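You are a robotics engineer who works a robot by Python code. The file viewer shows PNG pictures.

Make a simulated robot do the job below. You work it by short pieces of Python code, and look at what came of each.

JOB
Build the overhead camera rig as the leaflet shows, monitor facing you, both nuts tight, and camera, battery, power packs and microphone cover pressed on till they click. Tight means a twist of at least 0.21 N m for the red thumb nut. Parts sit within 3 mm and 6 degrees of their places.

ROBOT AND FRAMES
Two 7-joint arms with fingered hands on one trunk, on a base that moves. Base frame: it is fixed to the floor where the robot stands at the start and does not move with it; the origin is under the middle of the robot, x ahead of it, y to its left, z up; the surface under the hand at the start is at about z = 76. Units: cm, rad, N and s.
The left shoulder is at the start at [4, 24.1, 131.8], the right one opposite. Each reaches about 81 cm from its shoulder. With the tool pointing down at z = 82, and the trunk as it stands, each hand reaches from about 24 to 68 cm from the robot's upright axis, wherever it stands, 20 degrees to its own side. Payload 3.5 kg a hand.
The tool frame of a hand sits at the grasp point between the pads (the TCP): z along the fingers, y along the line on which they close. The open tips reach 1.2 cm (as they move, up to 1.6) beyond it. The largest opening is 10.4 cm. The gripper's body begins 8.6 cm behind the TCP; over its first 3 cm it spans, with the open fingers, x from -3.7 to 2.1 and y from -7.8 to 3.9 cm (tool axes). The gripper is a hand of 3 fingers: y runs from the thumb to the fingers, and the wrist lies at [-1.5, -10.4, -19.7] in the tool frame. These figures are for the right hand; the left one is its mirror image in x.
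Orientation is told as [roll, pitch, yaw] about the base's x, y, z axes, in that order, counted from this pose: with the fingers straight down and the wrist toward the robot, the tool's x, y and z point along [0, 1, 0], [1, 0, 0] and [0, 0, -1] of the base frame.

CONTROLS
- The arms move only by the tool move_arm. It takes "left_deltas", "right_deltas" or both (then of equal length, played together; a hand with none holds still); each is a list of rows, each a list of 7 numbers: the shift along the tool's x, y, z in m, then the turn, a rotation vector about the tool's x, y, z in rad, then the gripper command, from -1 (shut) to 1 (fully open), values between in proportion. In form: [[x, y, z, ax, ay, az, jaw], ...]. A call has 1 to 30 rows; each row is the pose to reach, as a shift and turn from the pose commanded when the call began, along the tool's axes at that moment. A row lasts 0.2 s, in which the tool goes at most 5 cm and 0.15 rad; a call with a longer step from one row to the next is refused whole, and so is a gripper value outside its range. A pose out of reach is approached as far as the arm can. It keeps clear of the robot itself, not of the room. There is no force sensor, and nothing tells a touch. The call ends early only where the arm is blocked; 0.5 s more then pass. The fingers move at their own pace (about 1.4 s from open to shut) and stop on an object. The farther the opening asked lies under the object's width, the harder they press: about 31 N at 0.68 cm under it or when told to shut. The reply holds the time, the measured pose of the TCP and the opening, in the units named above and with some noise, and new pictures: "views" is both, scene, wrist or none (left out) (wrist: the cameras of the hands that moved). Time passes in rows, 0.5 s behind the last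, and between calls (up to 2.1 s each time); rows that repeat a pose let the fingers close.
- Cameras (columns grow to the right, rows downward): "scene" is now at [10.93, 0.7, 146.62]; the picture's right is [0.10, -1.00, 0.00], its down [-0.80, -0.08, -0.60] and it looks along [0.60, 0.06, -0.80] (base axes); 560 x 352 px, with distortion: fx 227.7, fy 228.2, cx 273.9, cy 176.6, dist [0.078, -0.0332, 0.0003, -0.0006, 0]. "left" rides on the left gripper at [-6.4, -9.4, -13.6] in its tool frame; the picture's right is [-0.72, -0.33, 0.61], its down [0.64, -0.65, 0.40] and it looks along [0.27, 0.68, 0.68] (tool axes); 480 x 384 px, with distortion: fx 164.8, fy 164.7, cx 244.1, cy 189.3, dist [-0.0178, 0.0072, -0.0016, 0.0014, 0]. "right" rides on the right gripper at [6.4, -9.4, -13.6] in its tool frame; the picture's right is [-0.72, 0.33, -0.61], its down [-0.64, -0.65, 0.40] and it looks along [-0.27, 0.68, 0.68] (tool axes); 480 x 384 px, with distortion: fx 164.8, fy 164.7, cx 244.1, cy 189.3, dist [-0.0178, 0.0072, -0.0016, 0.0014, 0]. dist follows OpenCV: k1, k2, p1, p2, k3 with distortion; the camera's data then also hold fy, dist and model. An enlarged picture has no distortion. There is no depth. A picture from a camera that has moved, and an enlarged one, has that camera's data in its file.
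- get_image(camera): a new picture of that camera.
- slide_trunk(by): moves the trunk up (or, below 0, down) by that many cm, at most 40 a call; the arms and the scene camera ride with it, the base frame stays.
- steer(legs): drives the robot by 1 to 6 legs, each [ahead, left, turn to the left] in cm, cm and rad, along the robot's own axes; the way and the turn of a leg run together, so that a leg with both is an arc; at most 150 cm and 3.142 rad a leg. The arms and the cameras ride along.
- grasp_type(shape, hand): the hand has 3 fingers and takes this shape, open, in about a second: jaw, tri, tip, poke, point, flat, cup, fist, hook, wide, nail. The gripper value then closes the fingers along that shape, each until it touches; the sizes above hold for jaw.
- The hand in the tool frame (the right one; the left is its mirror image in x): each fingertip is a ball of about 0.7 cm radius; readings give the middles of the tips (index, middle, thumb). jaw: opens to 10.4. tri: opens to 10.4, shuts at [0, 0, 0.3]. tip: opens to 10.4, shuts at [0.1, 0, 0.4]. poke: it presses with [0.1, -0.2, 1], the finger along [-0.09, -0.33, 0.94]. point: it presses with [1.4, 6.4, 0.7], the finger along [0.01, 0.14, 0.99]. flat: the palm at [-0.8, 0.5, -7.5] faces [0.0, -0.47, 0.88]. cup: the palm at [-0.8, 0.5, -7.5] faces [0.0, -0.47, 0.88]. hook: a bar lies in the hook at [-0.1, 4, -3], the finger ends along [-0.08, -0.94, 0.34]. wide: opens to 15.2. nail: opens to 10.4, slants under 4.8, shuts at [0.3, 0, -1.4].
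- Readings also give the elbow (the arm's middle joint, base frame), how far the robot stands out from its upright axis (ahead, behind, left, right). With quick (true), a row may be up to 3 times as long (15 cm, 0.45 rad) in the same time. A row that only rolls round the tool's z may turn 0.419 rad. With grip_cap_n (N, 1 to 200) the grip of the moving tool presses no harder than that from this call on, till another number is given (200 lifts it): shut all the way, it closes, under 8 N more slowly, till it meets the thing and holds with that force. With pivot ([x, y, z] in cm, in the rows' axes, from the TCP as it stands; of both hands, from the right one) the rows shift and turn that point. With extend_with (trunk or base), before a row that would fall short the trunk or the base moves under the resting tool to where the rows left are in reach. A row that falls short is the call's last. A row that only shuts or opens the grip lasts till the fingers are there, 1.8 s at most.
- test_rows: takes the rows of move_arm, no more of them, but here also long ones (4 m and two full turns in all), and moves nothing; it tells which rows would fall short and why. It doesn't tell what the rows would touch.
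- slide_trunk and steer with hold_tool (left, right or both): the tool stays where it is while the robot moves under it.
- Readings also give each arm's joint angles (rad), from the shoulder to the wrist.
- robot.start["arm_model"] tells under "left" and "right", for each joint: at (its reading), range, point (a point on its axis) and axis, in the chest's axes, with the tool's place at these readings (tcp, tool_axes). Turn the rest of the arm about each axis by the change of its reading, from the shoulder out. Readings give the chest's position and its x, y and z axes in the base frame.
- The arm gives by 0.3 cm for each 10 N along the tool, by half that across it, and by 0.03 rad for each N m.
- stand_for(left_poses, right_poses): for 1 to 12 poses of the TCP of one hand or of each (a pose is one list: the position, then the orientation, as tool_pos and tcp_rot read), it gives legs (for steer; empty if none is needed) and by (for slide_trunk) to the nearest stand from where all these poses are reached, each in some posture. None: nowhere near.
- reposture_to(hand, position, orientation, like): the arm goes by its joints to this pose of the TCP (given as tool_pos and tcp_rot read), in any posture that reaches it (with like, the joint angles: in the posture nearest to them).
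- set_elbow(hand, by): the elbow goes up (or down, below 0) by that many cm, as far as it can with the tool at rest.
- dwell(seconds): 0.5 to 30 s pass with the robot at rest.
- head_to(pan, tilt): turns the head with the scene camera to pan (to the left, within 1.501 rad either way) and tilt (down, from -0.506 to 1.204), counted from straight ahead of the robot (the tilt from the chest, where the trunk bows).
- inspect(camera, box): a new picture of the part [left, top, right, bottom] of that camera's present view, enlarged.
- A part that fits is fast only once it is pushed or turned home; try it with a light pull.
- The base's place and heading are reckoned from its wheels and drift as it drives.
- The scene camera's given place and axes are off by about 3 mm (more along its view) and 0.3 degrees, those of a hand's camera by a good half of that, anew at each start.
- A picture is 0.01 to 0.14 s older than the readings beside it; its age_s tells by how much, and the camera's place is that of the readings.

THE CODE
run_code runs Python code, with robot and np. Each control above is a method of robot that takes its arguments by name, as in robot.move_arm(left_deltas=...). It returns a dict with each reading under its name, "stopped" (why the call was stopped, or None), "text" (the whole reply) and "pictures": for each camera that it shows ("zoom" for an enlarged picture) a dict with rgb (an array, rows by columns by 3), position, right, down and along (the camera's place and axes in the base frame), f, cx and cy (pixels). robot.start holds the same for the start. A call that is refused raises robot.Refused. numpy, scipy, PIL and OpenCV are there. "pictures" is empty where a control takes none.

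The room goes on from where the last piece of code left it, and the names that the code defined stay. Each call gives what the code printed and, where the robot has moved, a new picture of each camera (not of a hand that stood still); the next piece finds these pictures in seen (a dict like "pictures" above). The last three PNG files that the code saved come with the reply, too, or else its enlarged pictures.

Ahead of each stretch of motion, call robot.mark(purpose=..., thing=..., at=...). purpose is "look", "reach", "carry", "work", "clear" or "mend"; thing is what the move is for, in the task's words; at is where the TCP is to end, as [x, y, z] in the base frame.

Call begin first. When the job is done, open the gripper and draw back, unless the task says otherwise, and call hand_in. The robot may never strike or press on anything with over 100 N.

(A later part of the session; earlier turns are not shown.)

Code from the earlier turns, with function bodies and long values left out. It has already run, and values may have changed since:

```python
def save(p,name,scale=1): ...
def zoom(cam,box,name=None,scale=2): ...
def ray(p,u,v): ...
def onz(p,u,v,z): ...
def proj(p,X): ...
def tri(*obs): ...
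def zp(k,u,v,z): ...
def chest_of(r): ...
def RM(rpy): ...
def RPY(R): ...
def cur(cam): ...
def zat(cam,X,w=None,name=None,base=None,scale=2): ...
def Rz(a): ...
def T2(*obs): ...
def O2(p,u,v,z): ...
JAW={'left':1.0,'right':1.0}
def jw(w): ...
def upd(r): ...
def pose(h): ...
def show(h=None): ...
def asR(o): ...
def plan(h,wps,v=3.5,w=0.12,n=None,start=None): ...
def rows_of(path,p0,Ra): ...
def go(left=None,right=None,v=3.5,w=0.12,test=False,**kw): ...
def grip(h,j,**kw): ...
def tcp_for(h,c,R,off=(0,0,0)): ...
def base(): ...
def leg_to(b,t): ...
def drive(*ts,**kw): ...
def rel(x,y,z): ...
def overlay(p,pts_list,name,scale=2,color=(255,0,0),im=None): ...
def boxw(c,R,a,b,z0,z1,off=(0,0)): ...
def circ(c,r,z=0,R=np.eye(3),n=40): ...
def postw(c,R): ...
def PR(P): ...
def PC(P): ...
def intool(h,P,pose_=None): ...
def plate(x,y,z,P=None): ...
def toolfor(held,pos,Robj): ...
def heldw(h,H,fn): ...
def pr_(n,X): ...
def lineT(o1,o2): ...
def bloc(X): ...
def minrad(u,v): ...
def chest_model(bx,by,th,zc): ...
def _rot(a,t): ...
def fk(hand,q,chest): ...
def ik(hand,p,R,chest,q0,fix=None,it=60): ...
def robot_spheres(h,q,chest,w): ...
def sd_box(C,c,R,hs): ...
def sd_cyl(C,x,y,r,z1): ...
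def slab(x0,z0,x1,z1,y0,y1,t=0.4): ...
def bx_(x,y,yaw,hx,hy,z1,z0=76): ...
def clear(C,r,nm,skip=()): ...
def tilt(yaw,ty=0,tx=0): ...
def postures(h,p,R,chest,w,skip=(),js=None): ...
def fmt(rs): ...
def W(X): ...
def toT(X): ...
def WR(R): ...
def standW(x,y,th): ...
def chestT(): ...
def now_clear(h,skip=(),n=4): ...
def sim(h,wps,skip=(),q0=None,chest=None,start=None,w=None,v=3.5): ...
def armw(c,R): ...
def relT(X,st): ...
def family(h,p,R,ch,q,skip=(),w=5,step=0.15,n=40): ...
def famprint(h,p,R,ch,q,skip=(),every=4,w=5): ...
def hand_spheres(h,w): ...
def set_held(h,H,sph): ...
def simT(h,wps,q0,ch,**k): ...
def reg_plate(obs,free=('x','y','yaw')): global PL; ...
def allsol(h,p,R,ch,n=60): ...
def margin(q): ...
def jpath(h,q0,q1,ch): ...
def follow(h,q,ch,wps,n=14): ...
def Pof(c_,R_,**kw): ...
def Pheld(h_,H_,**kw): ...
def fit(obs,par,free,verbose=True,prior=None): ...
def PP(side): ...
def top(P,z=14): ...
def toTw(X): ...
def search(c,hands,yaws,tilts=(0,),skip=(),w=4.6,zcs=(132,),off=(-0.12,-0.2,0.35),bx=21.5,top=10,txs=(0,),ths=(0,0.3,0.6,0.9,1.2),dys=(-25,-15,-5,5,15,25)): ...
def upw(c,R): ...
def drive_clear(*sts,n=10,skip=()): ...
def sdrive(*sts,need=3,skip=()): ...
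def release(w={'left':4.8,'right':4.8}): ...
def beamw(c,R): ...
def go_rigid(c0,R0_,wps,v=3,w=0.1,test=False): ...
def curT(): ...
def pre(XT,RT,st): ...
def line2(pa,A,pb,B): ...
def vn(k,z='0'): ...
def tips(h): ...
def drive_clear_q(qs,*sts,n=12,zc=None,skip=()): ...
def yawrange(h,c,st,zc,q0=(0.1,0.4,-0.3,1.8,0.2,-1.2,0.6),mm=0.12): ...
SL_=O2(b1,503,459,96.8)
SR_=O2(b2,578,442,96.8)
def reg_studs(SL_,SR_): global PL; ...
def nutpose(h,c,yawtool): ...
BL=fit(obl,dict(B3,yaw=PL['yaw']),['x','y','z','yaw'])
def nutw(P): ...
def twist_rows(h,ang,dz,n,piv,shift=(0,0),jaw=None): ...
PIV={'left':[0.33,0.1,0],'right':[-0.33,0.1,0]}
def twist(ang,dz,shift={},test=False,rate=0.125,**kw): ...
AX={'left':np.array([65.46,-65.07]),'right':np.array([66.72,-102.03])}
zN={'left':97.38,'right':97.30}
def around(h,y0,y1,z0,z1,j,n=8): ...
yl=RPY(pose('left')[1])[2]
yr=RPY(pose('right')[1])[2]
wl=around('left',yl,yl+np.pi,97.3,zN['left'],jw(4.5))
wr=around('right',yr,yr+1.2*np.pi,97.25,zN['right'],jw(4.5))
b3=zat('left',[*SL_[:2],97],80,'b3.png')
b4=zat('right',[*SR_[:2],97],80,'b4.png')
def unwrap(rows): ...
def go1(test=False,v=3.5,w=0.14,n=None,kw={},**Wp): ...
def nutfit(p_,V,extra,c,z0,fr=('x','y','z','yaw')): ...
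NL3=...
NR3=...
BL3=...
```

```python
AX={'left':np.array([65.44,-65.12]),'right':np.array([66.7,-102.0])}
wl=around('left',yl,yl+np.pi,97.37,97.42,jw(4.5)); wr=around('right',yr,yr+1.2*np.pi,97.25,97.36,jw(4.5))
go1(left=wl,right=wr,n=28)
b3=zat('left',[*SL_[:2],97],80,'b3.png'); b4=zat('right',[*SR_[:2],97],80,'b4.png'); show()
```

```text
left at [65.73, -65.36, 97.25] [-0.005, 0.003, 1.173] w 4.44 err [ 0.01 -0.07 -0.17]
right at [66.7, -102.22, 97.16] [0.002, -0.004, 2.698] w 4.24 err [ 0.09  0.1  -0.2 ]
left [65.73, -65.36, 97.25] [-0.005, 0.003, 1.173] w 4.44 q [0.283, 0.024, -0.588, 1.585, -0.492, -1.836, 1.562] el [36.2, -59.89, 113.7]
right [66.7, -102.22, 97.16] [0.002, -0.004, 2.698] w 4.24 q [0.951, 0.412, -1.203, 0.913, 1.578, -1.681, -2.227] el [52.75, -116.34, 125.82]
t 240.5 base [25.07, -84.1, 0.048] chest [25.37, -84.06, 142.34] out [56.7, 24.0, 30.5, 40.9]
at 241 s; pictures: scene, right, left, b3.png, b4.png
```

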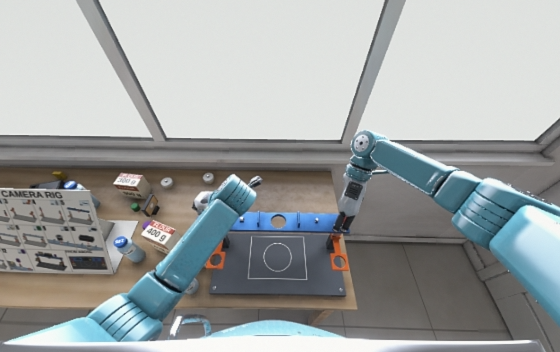

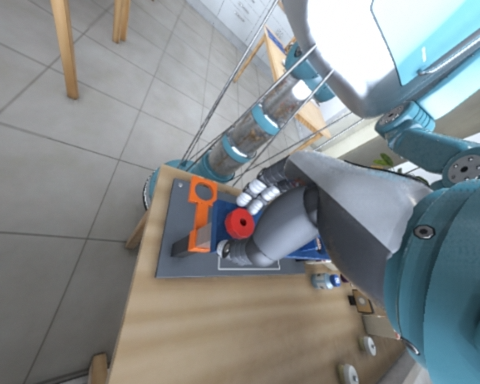

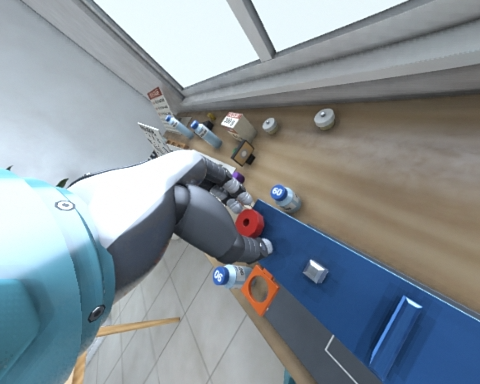

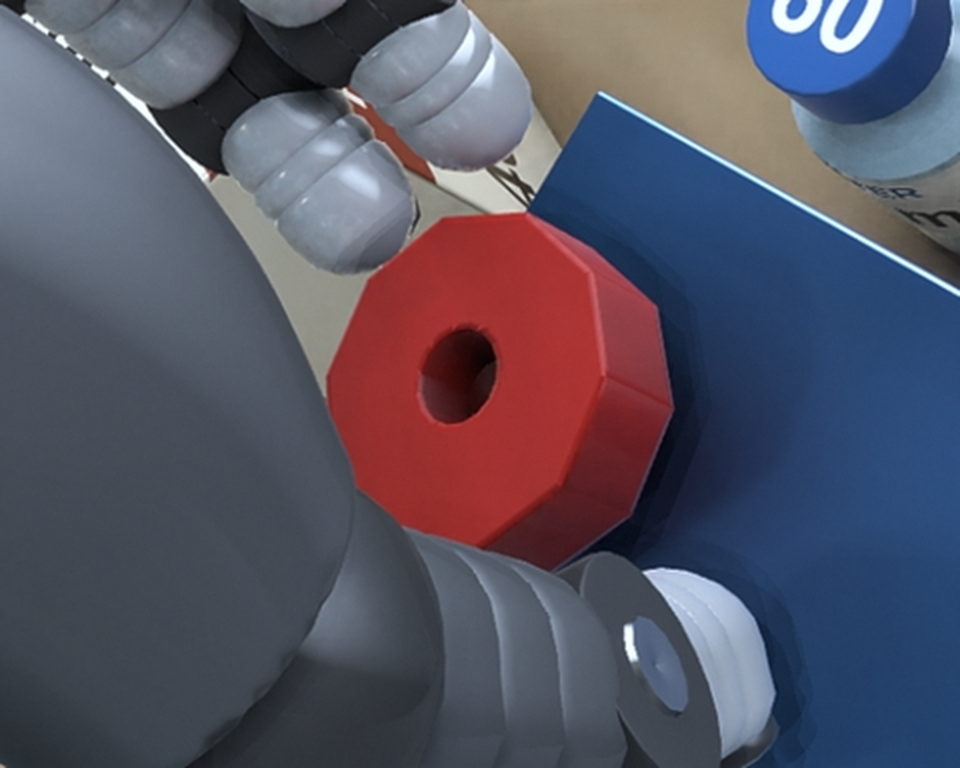

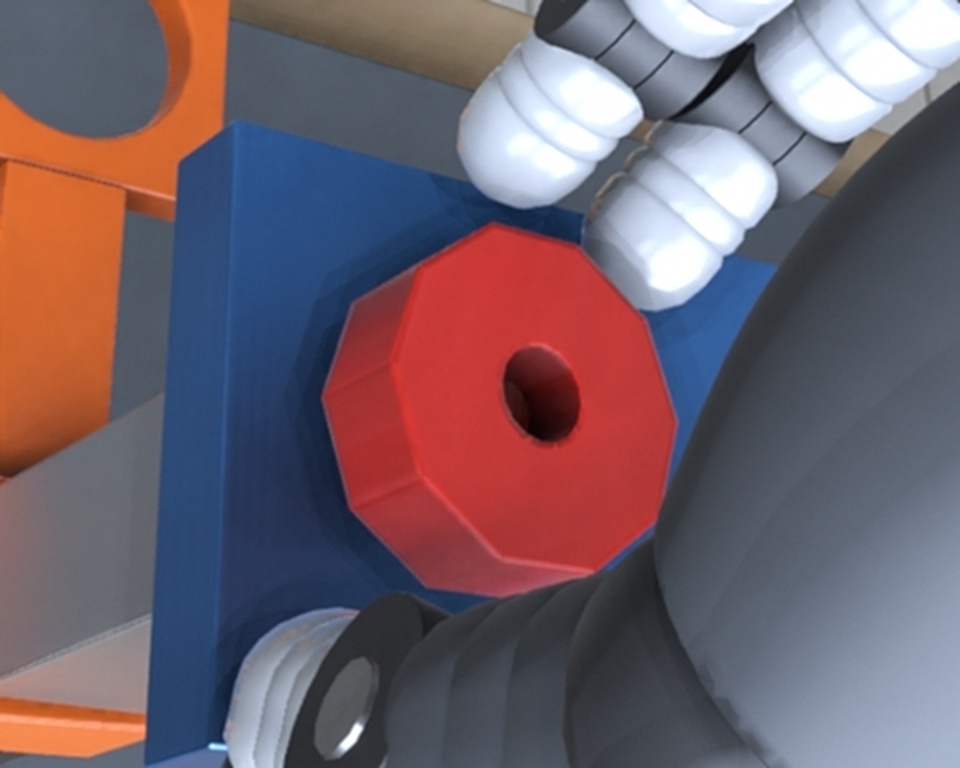

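```python
NL4=nutfit(b3,{0:(442,217),1:(528,213),2:(590,272),3:(602,374),4:(560,485),8:(326,380),9:(368,281)},{2:(657,307),3:(673,407),4:(631,516)},(458,374),97.3)
NR4=nutfit(b4,{0:(494,222),1:(580,246),2:(647,317),3:(678,423),5:(592,570),6:(500,558),7:(420,473),8:(392,361),9:(420,266)},{6:(428,586),7:(351,508),8:(322,398),9:(352,303)},(541,393),97.3)
intool('left',NL4); intool('right',NR4)
print('yaw change',(NL4['yaw']-NL3['yaw'])%(np.pi/5),(NR4['yaw']-NR3['yaw'])%(np.pi/5))
```

```text
x=65.456(0.017) y=-64.929(0.077) z=97.278(0.095) yaw=0.854(0.007) | rms 0.017 max 0.03@1
x=66.737(0.033) y=-101.658(0.056) z=97.351(0.076) yaw=-2.803(0.006) | rms 0.017 max 0.04@9
left in tool: origin [ 0.42  0.29 -0.03] rot vs upright [ 0.006 -0.001 -0.319]
right in tool: origin [-0.52  0.21 -0.19] rot vs upright [0.001 0.004 0.783]
yaw change 0.005599559169097379 0.6209471444885915
at 241 s; pictures: none, as the robot has not moved
```

```python
a={h+'_deltas':[[0,0,-0.0015,0,0,0,jw(3.6)],[0,0,-0.0015,0,0,0,-1]] for h in('left','right')}
r=upd(robot.move_arm(**a,grip_cap_n=20)); JAW['left']=JAW['right']=-1
for h in('left','right'): print(r[h+'_width'],r[h+'_tool_pos'],r[h+'_tcp_rot'],r[h+'_fingertips'])
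g3=zat('left',pose('left')[0],80,'g3.png'); g4=zat('right',pose('right')[0],80,'g4.png')
```

```text
2.26 [65.77, -65.33, 97.33] [-0.003, 0.002, 1.17] [[-0.68, 1.75, 0.34], [1.18, 2.01, 0.4], [-0.05, -1.87, 0.3]]
2.37 [66.63, -102.37, 97.25] [0.004, -0.006, 2.698] [[0.58, 1.91, 0.34], [-1.17, 1.96, 0.38], [0.06, -1.91, 0.31]]
at 242 s; pictures: scene, right, left, g3.png, g4.png
```

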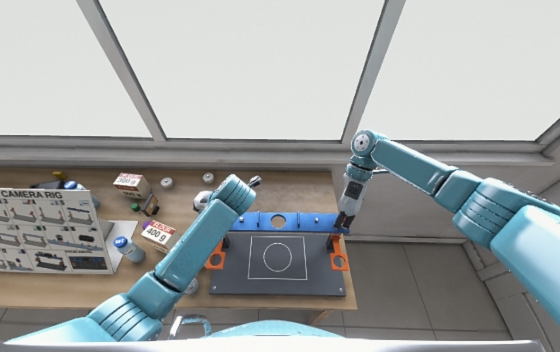

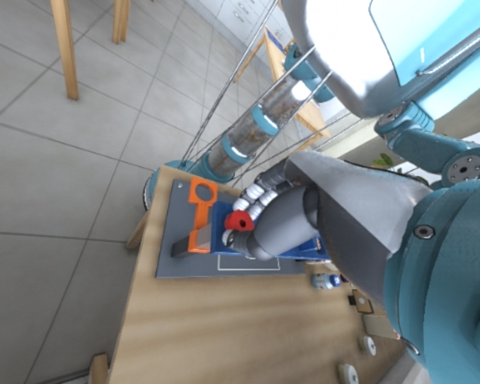

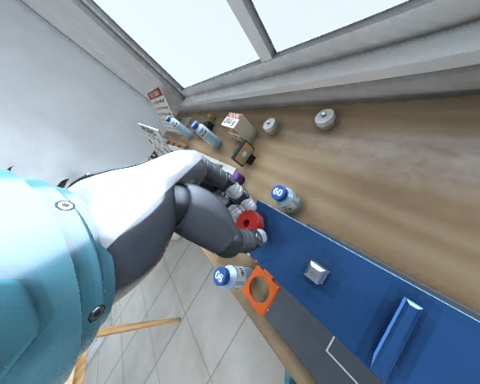

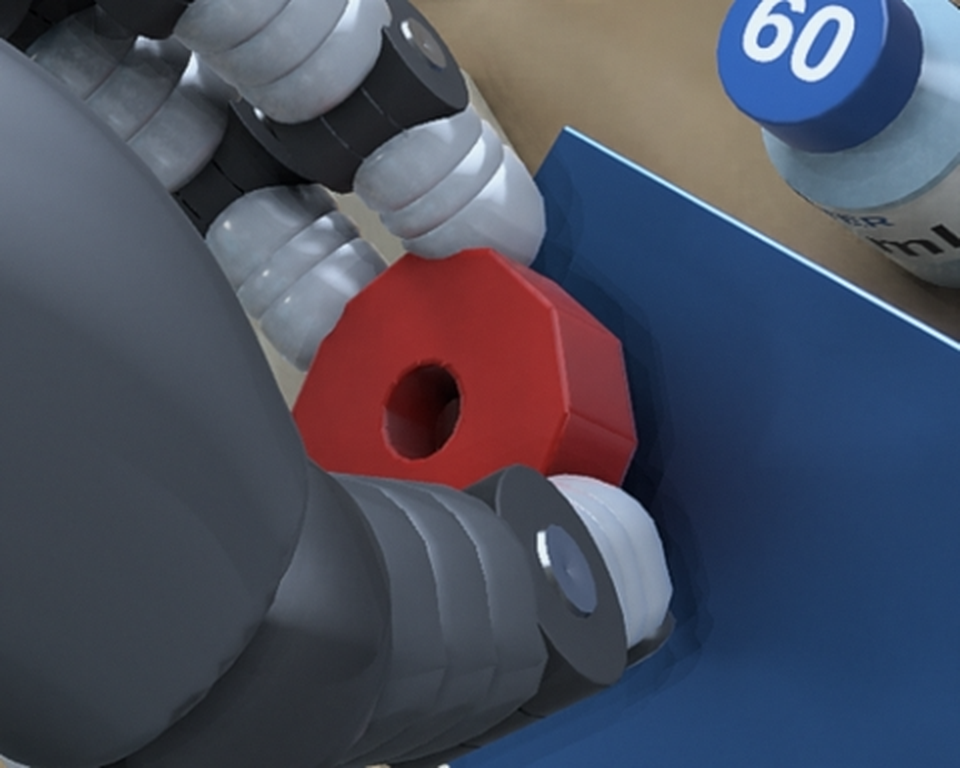

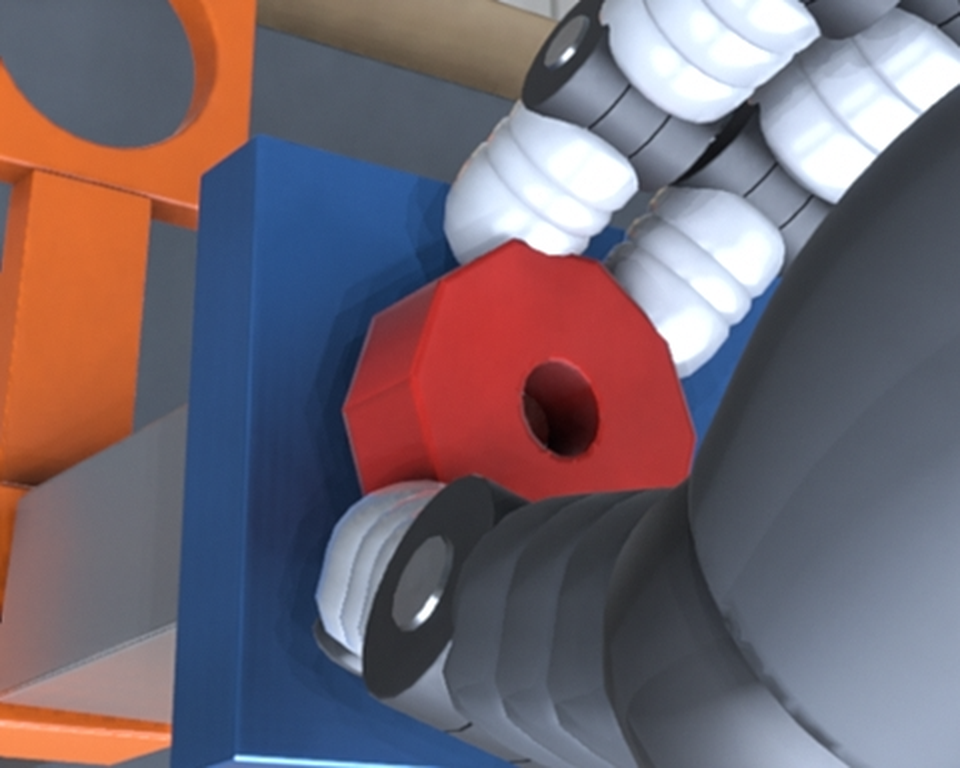

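```python
twist({'left':-2.0,'right':-2.0},{'left':-0.55,'right':-0.55})
h3=zat('left',pose('left')[0],80,'h3.png'); h4=zat('right',pose('right')[0],80,'h4.png')
```

```text
left [65.11, -65.36, 97.3] [-0.001, -0.003, -0.825] w 2.3 axis at [ 65.42 -65.21  97.3 ] [[-0.68, 1.75, 0.34], [1.18, 2.01, 0.4], [-0.05, -1.87, 0.3]]
right [66.36, -101.75, 97.22] [0.004, -0.016, 0.697] w 2.36 axis at [  66.65 -101.94   97.22] [[0.59, 1.83, 0.46], [-1.06, 2.02, 0.32], [0.07, -1.85, 0.32]]
at 246 s; pictures: scene, right, left, h3.png, h4.png
```

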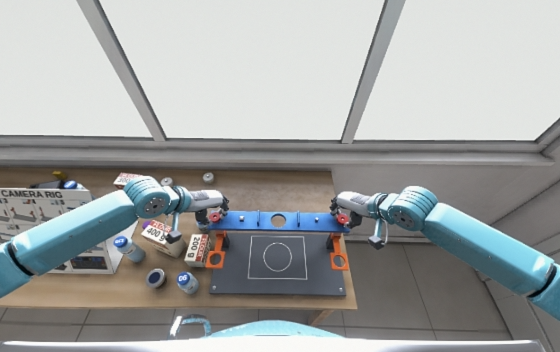

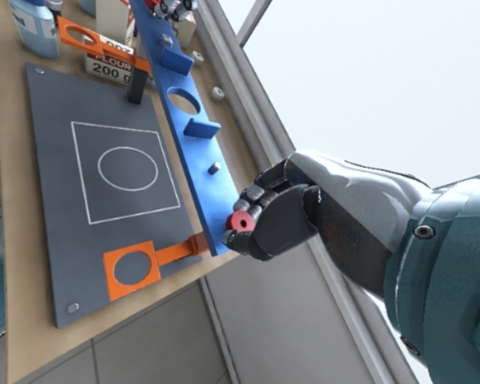

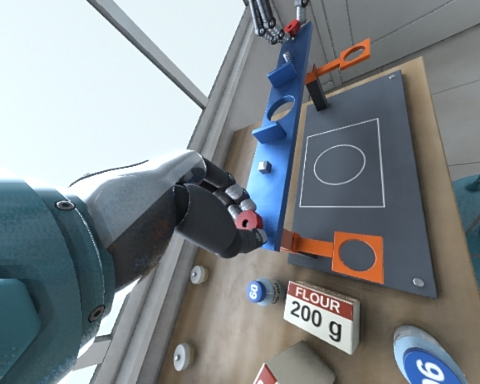

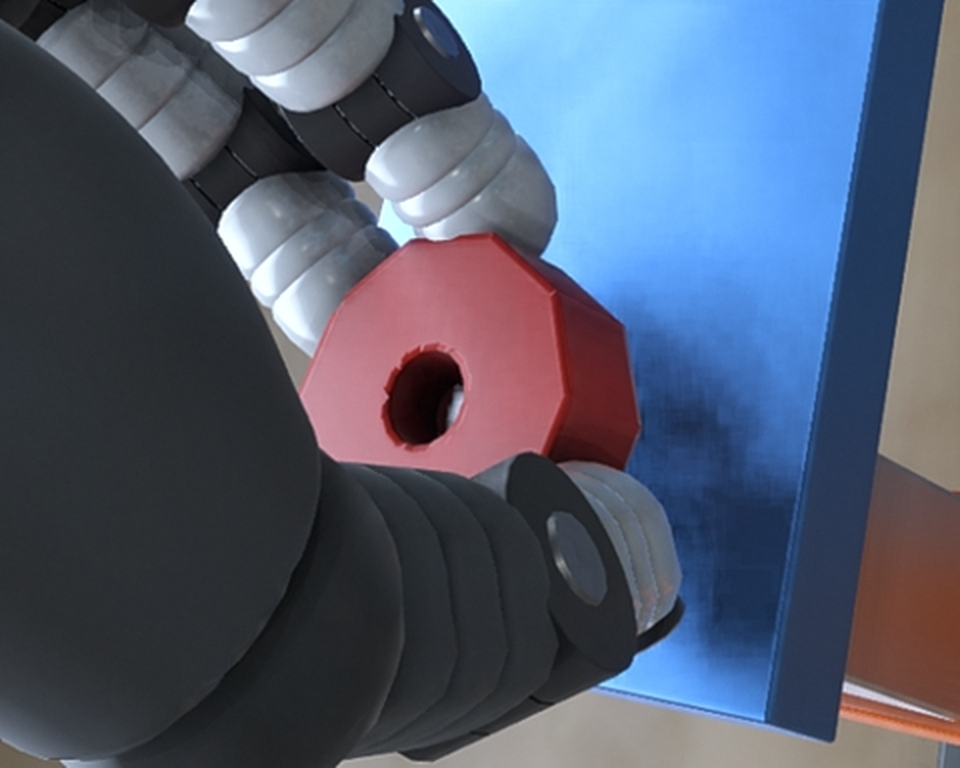

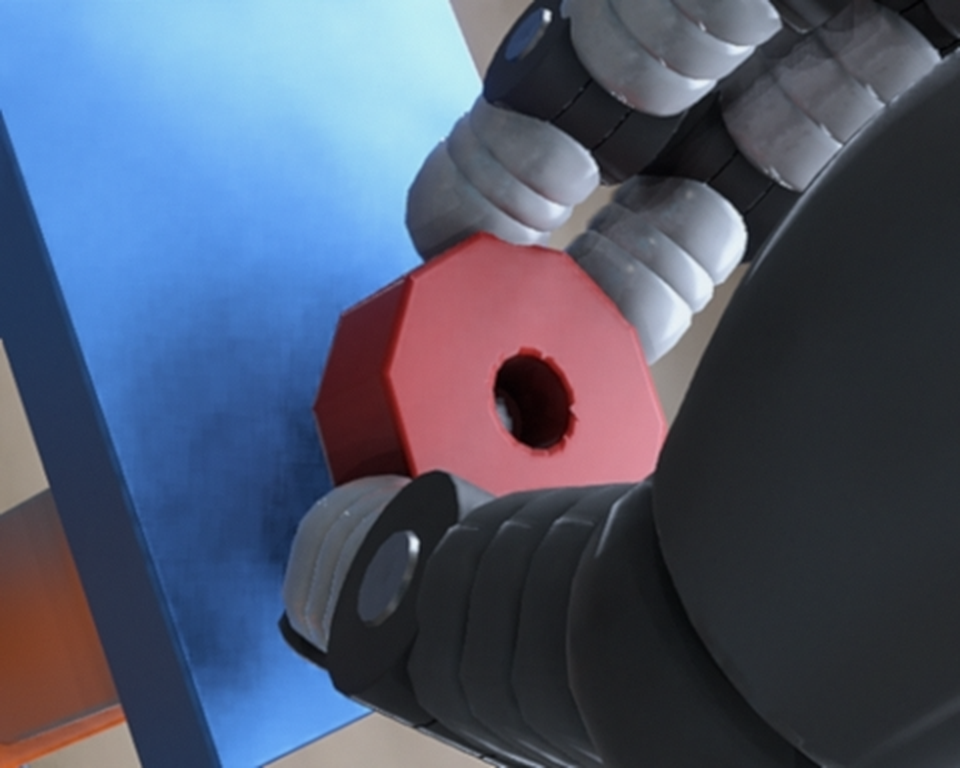

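```python
k1=zat('left',[*AX['right'],96.3],80,'k1.png'); k2=zat('scene',[*AX['right'],96.3],93,'k2.png'); k3=zat('scene',[*AX['left'],96.3],93,'k3.png')
```

```text
at 246 s; pictures: k1.png, k2.png, k3.png
```

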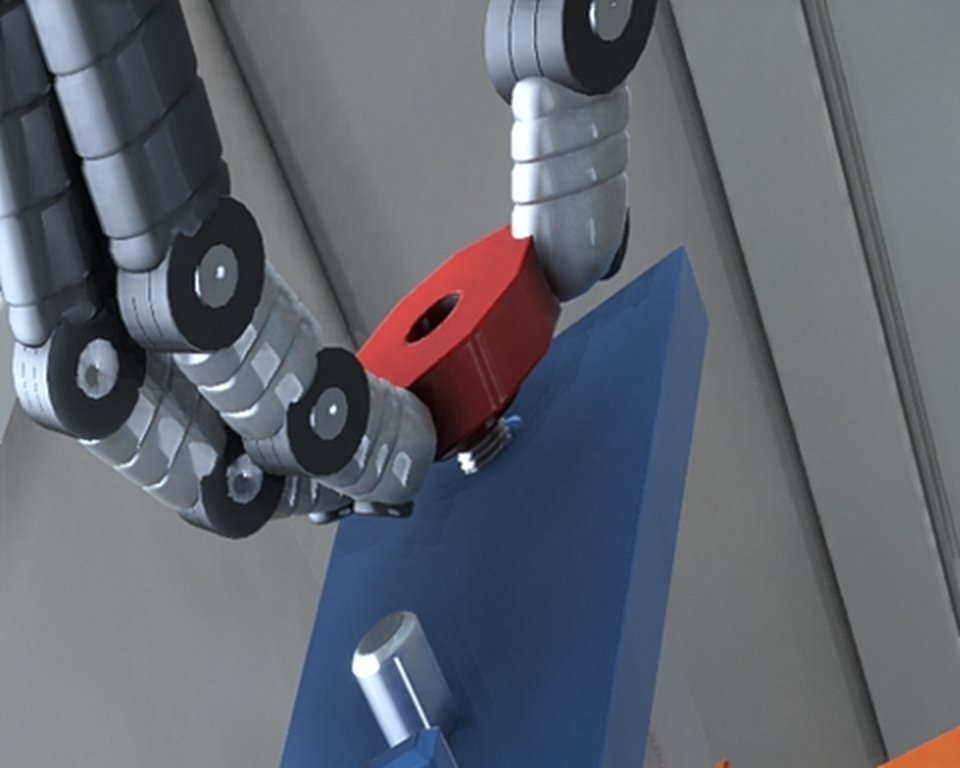

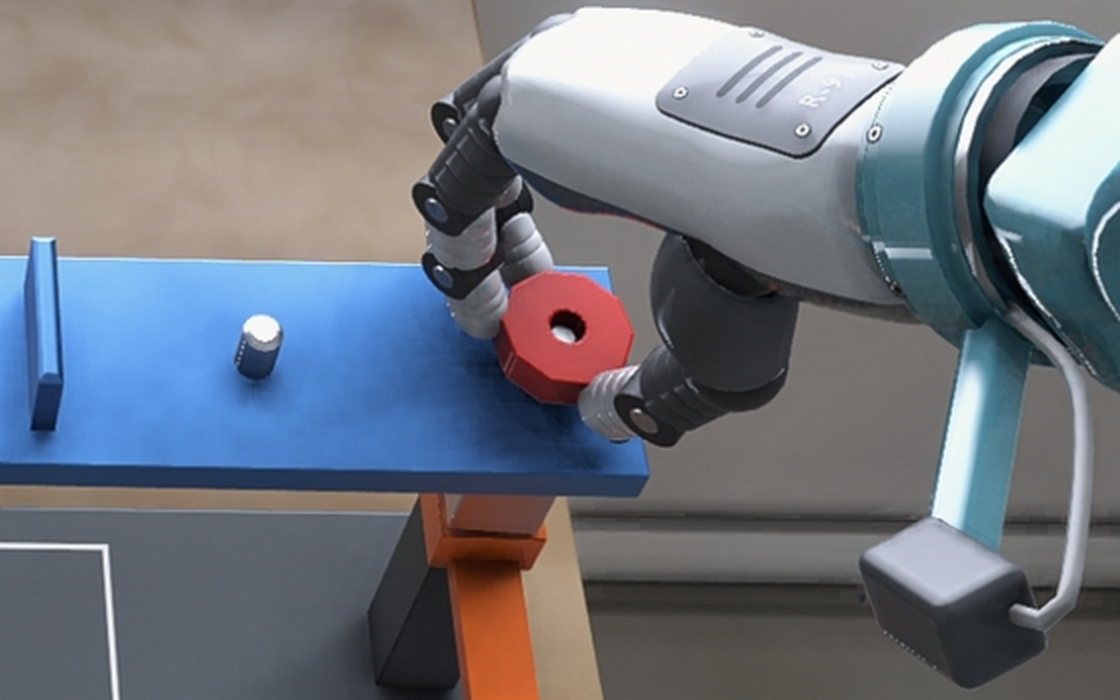

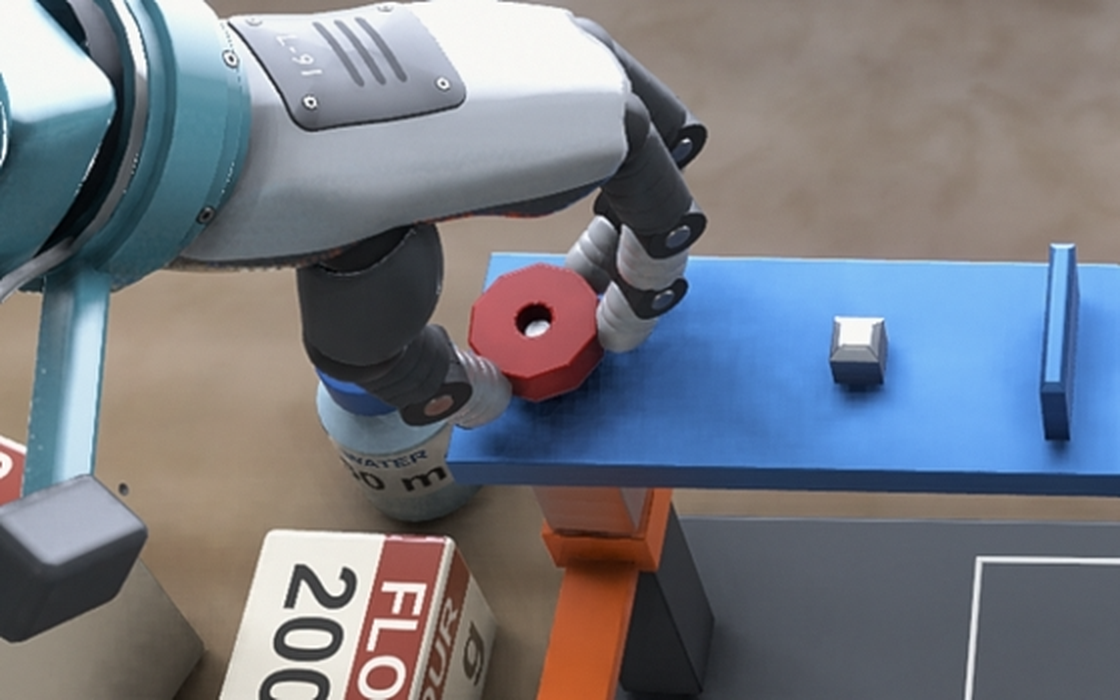

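```python
twist({'left':-1.77,'right':-1.77},{'left':0.2,'right':0.2},test=True)
twist({'left':-1.77,'right':-1.77},{'left':0.2,'right':0.2}); show()
i3=zat('left',pose('left')[0],80,'i3.png'); i4=zat('right',pose('right')[0],80,'i4.png'); k4=zat('scene',[*AX['left'],96.3],93,'k4.png')
```

```text
every row is in reach
left fingertips at the last pose, as now bent (base frame): [[63.6, -65.1, 96.7], [64.3, -66.8, 96.7], [67.0, -63.8, 96.7]]
right fingertips at the last pose, as now bent (base frame): [[68.4, -103.0, 96.6], [67.0, -104.0, 96.7], [66.1, -100.0, 96.7]]
left [65.43, -64.74, 97.28] [-0.008, -0.007, -2.595] w 2.24 axis at [ 65.52 -65.07  97.28] [[-0.68, 1.75, 0.34], [1.07, 2.12, 0.34], [0.07, -1.94, 0.33]]
right [67.09, -101.76, 97.11] [-0.001, -0.02, -1.07] w 2.36 axis at [  66.85 -102.01   97.11] [[0.55, 1.68, 0.37], [-1.06, 2.02, 0.32], [0.07, -1.85, 0.32]]
left [65.43, -64.74, 97.28] [-0.008, -0.007, -2.595] w 2.24 q [0.983, 0.321, -1.232, 0.836, 1.588, -1.667, -2.204] el [50.5, -51.46, 126.13]
right [67.09, -101.76, 97.11] [-0.001, -0.02, -1.07] w 2.36 q [0.234, 0.077, -0.534, 1.649, -0.506, -1.81, 1.511] el [37.21, -108.19, 113.34]
t 250.2 base [25.07, -84.1, 0.048] chest [25.31, -84.06, 142.26] out [57.4, 24.0, 38.3, 31.1]
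at 250 s; pictures: scene, right, left, i3.png, i4.png, k4.png
```

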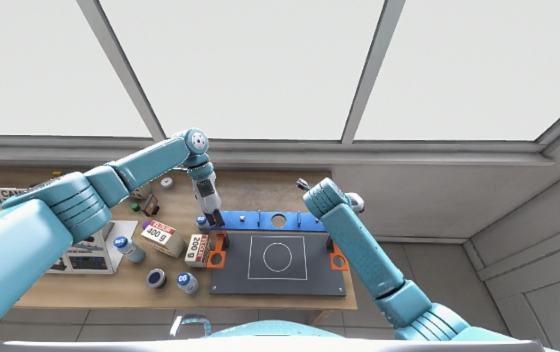

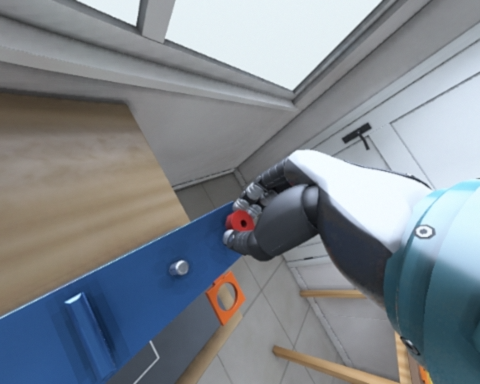

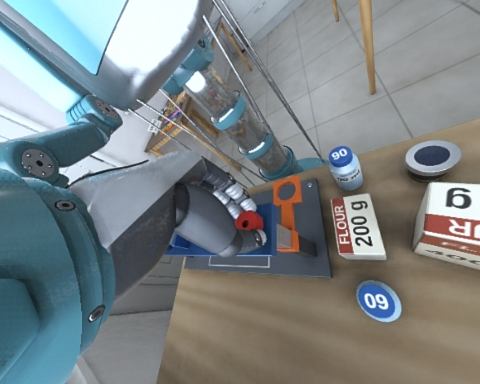

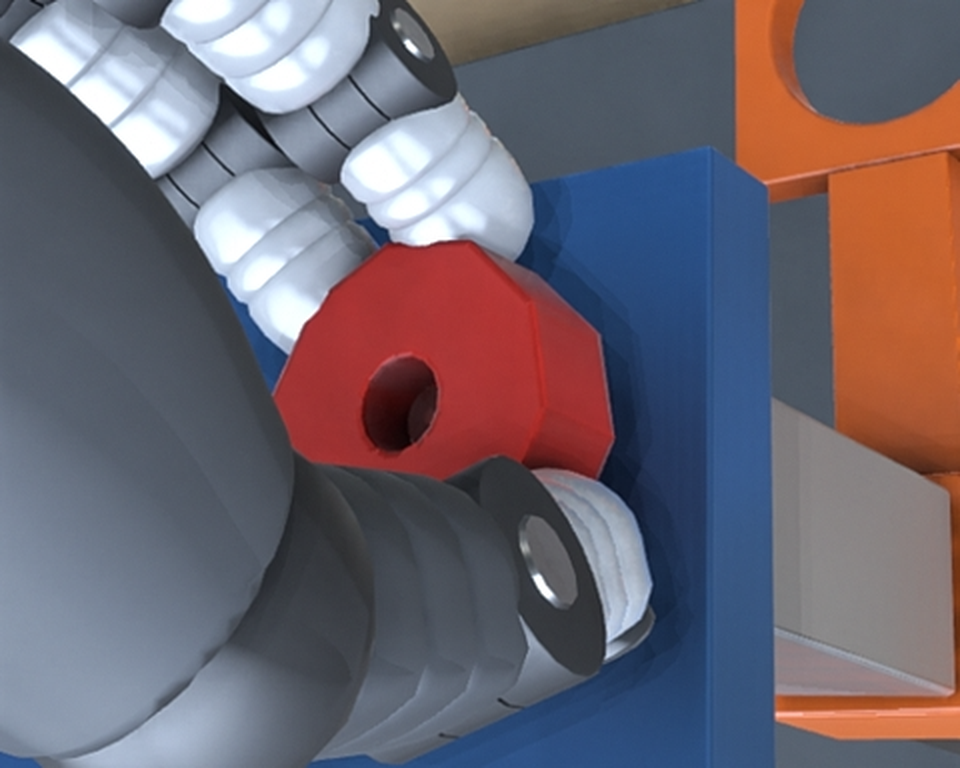

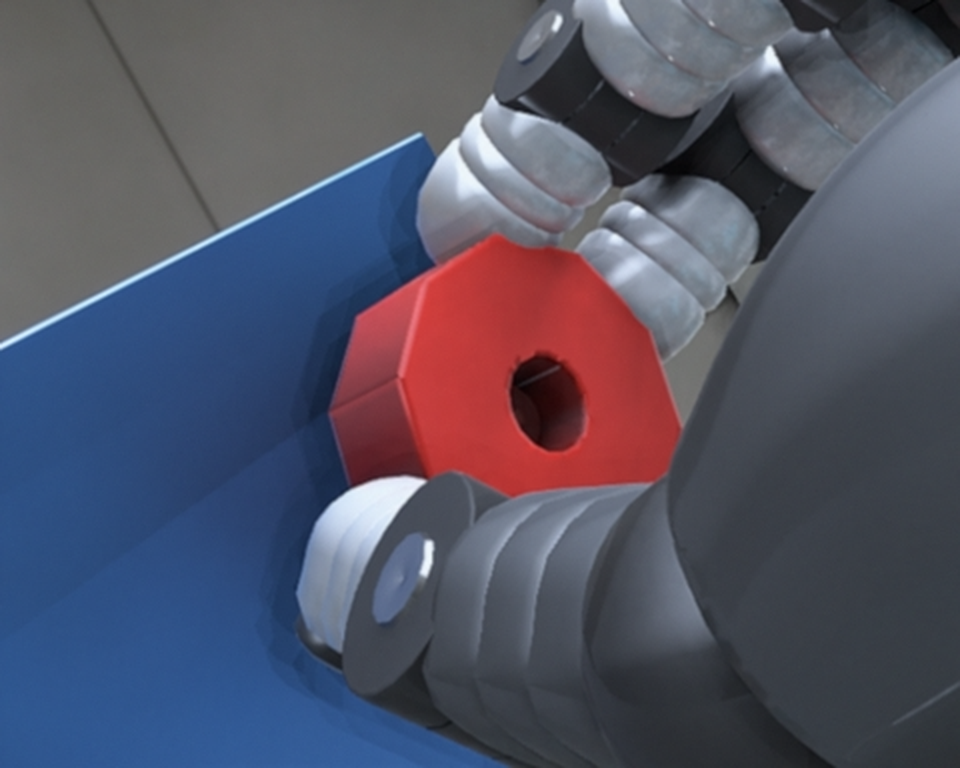

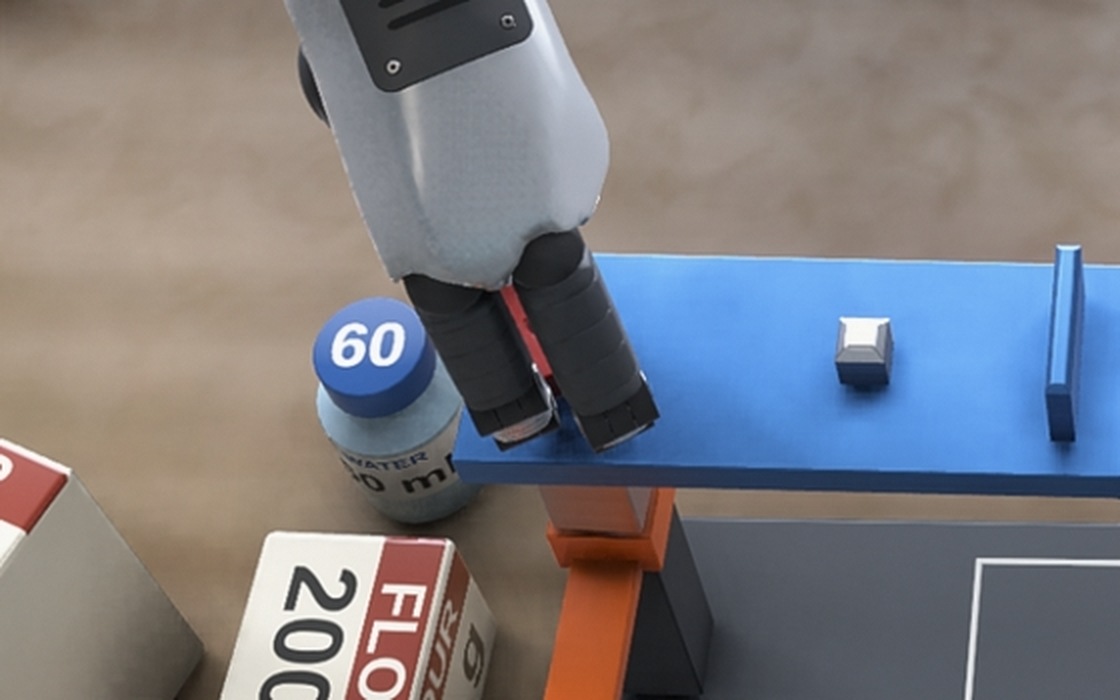

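```python
def windback(ang,dz,hs=('left','right'),wopen=4.5):
    a={}
    for h in hs:
        JAW[h]=jw(wopen); a[h+'_deltas']=[[0,0,0,0,0,0,JAW[h]]]+twist_rows(h,ang,dz,min(29,int(np.ceil(ang/0.138))+2),PIV[h])
    r=upd(robot.move_arm(**a))
    if r.get('stopped'): print(r['text'])
    for h in hs: p,R=pose(h); print('back',h,r[h+'_tcp_rot'],'w',r[h+'_width'],'axis at',(p+R@np.array(PIV[h])).round(2))
def stroke(ang,dz,hs=('left','right'),**kw):
    a={}
    for h in hs:
        JAW[h]=-1; a[h+'_deltas']=[[0,0,0,0,0,0,-1]]+twist_rows(h,-ang,dz,min(29,int(np.ceil(ang/0.138))+2),PIV[h])
    r=upd(robot.move_arm(**a,**kw))
    if r.get('stopped'): print(r['text'])
    for h in hs: p,R=pose(h); print('turn',h,r[h+'_tcp_rot'],'w',r[h+'_width'],'axis at',(p+R@np.array(PIV[h])).round(2),r[h+'_fingertips'])
windback(3.77,0.1)
j3=zat('left',pose('left')[0],80,'j3.png'); j4=zat('right',pose('right')[0],80,'j4.png'); show()
```

```text
back left [-0.009, -0.009, 1.175] w 4.54 axis at [ 65.38 -65.15  97.17]
back right [0.001, -0.017, 2.703] w 4.41 axis at [  66.81 -102.08   96.98]
left [65.65, -65.37, 97.17] [-0.009, -0.009, 1.175] w 4.54 q [0.29, 0.042, -0.616, 1.583, -0.478, -1.841, 1.593] el [36.55, -59.66, 113.79]
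right [66.76, -102.42, 96.98] [0.001, -0.017, 2.703] w 4.41 q [0.965, 0.403, -1.223, 0.883, 1.602, -1.684, -2.248] el [52.73, -116.05, 125.83]
t 257.7 base [25.07, -84.1, 0.048] chest [25.34, -84.05, 142.25] out [56.9, 24.0, 30.6, 40.6]
at 258 s; pictures: scene, right, left, j3.png, j4.png
```

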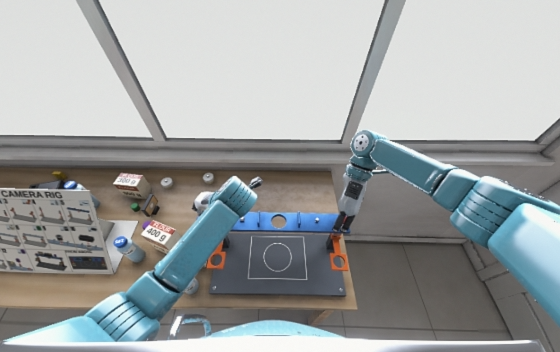

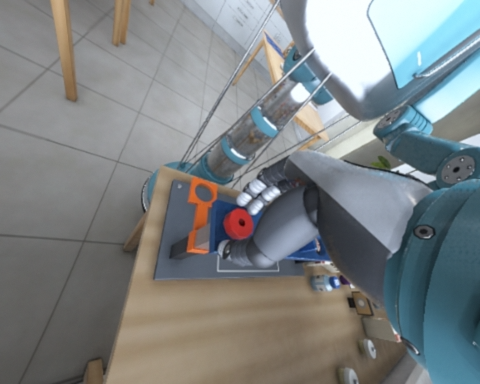

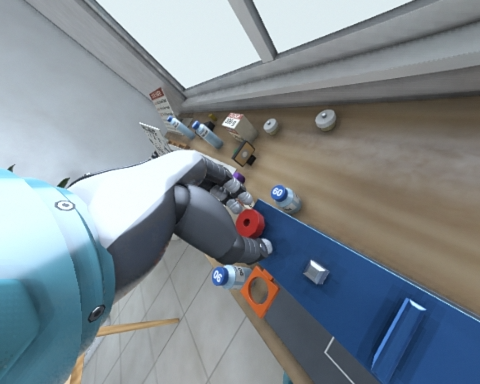

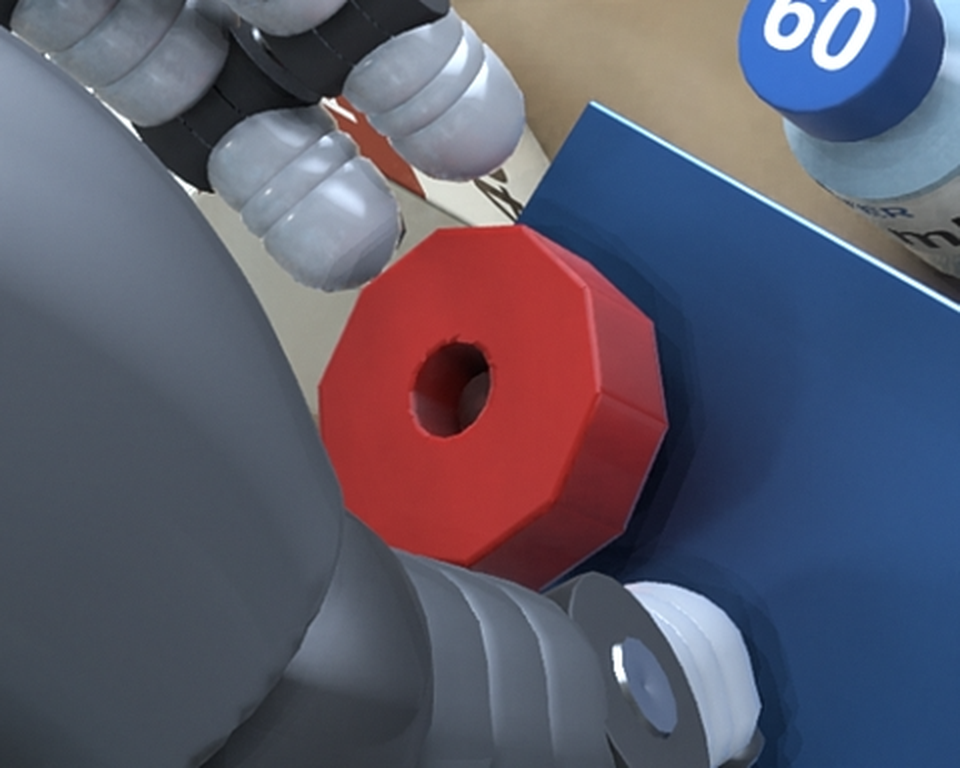

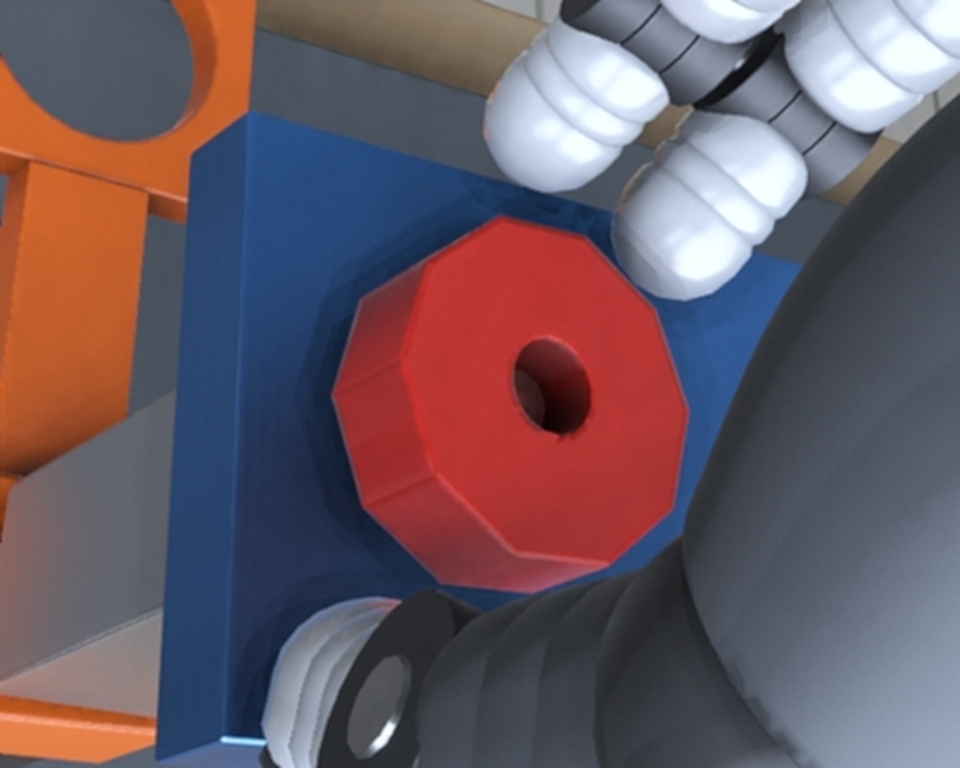

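```python
def ease(n,a=2.0):
    t=np.arange(1,n+1)/n; a=min(0.35,a/n)
    return np.where(t<a,t*t/(2*a*(1-a)),np.where(t>1-a,1-(1-t)**2/(2*a*(1-a)),(t-a/2)/(1-a)))
def roll(ang,jaw,dz=0,rate=0.22,hs=('left','right'),**kw):
    """ang>0: clockwise from above. first the grip (and dz up), then the roll about the nut's axis"""
    n=int(np.ceil(abs(ang)/rate))+2; a={}
    for h in hs:
        c=np.array(PIV[h])/100; rows=[[0,0,0,0,0,0,jaw]]
        for s in ease(n):
            d=c-Rz(ang*s)@c; rows.append([float(d[0]),float(d[1]),float(-dz*s/100),0,0,float(ang*s),jaw])
        a[h+'_deltas']=rows
    r=upd(robot.move_arm(**a,**kw))
    if r.get('stopped'): print(r['text'])
    for h in hs: JAW[h]=jaw; p,R=pose(h); print('turn' if ang>0 else 'back',h,r[h+'_tcp_rot'],'w',r[h+'_width'],'axis at',(p+R@np.array(PIV[h])).round(2))
try:
    roll(3.77,-1,dz=-0.05,grip_cap_n=16)
except robot.Refused as e: print('refused',e)
```

```text
turn left [-0.002, 0.008, -2.601] w 2.34 axis at [ 65.45 -65.18  97.1 ]
turn right [-0.012, 0.017, -1.072] w 2.46 axis at [  66.69 -102.25   97.08]
at 263 s; pictures: scene, right, left
```

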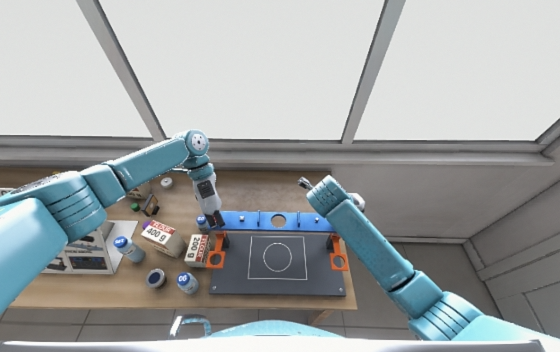

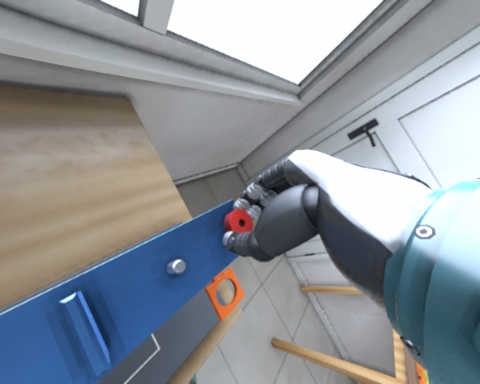

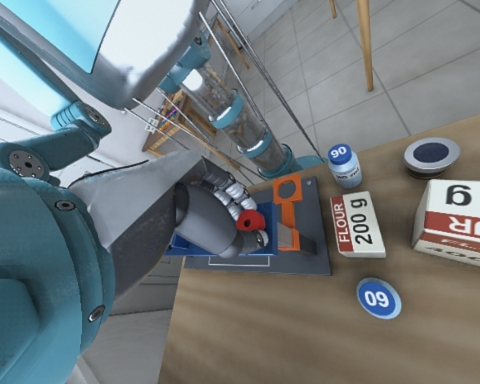

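```python
roll(-3.77,jw(4.5),rate=0.3)
roll(3.77,-1,dz=-0.07)
roll(-3.77,jw(4.5),rate=0.3)
m3=zat('left',pose('left')[0],80,'m3.png'); m4=zat('right',pose('right')[0],80,'m4.png')
```

```text
back left [-0.009, -0.006, 1.178] w 4.39 axis at [ 65.43 -65.05  97.16]
back right [-0.005, -0.026, 2.7] w 4.35 axis at [  66.6  -102.1    97.05]
turn left [0.005, 0.012, -2.596] w 2.43 axis at [ 65.38 -65.13  97.18]
turn right [-0.014, 0.017, -1.074] w 2.49 axis at [  66.78 -101.92   96.94]
back left [-0.013, -0.009, 1.177] w 4.38 axis at [ 65.59 -65.    97.03]
back right [-0.004, -0.03, 2.702] w 4.5 axis at [  66.63 -101.98   96.98]
at 279 s; pictures: scene, right, left, m3.png, m4.png
```

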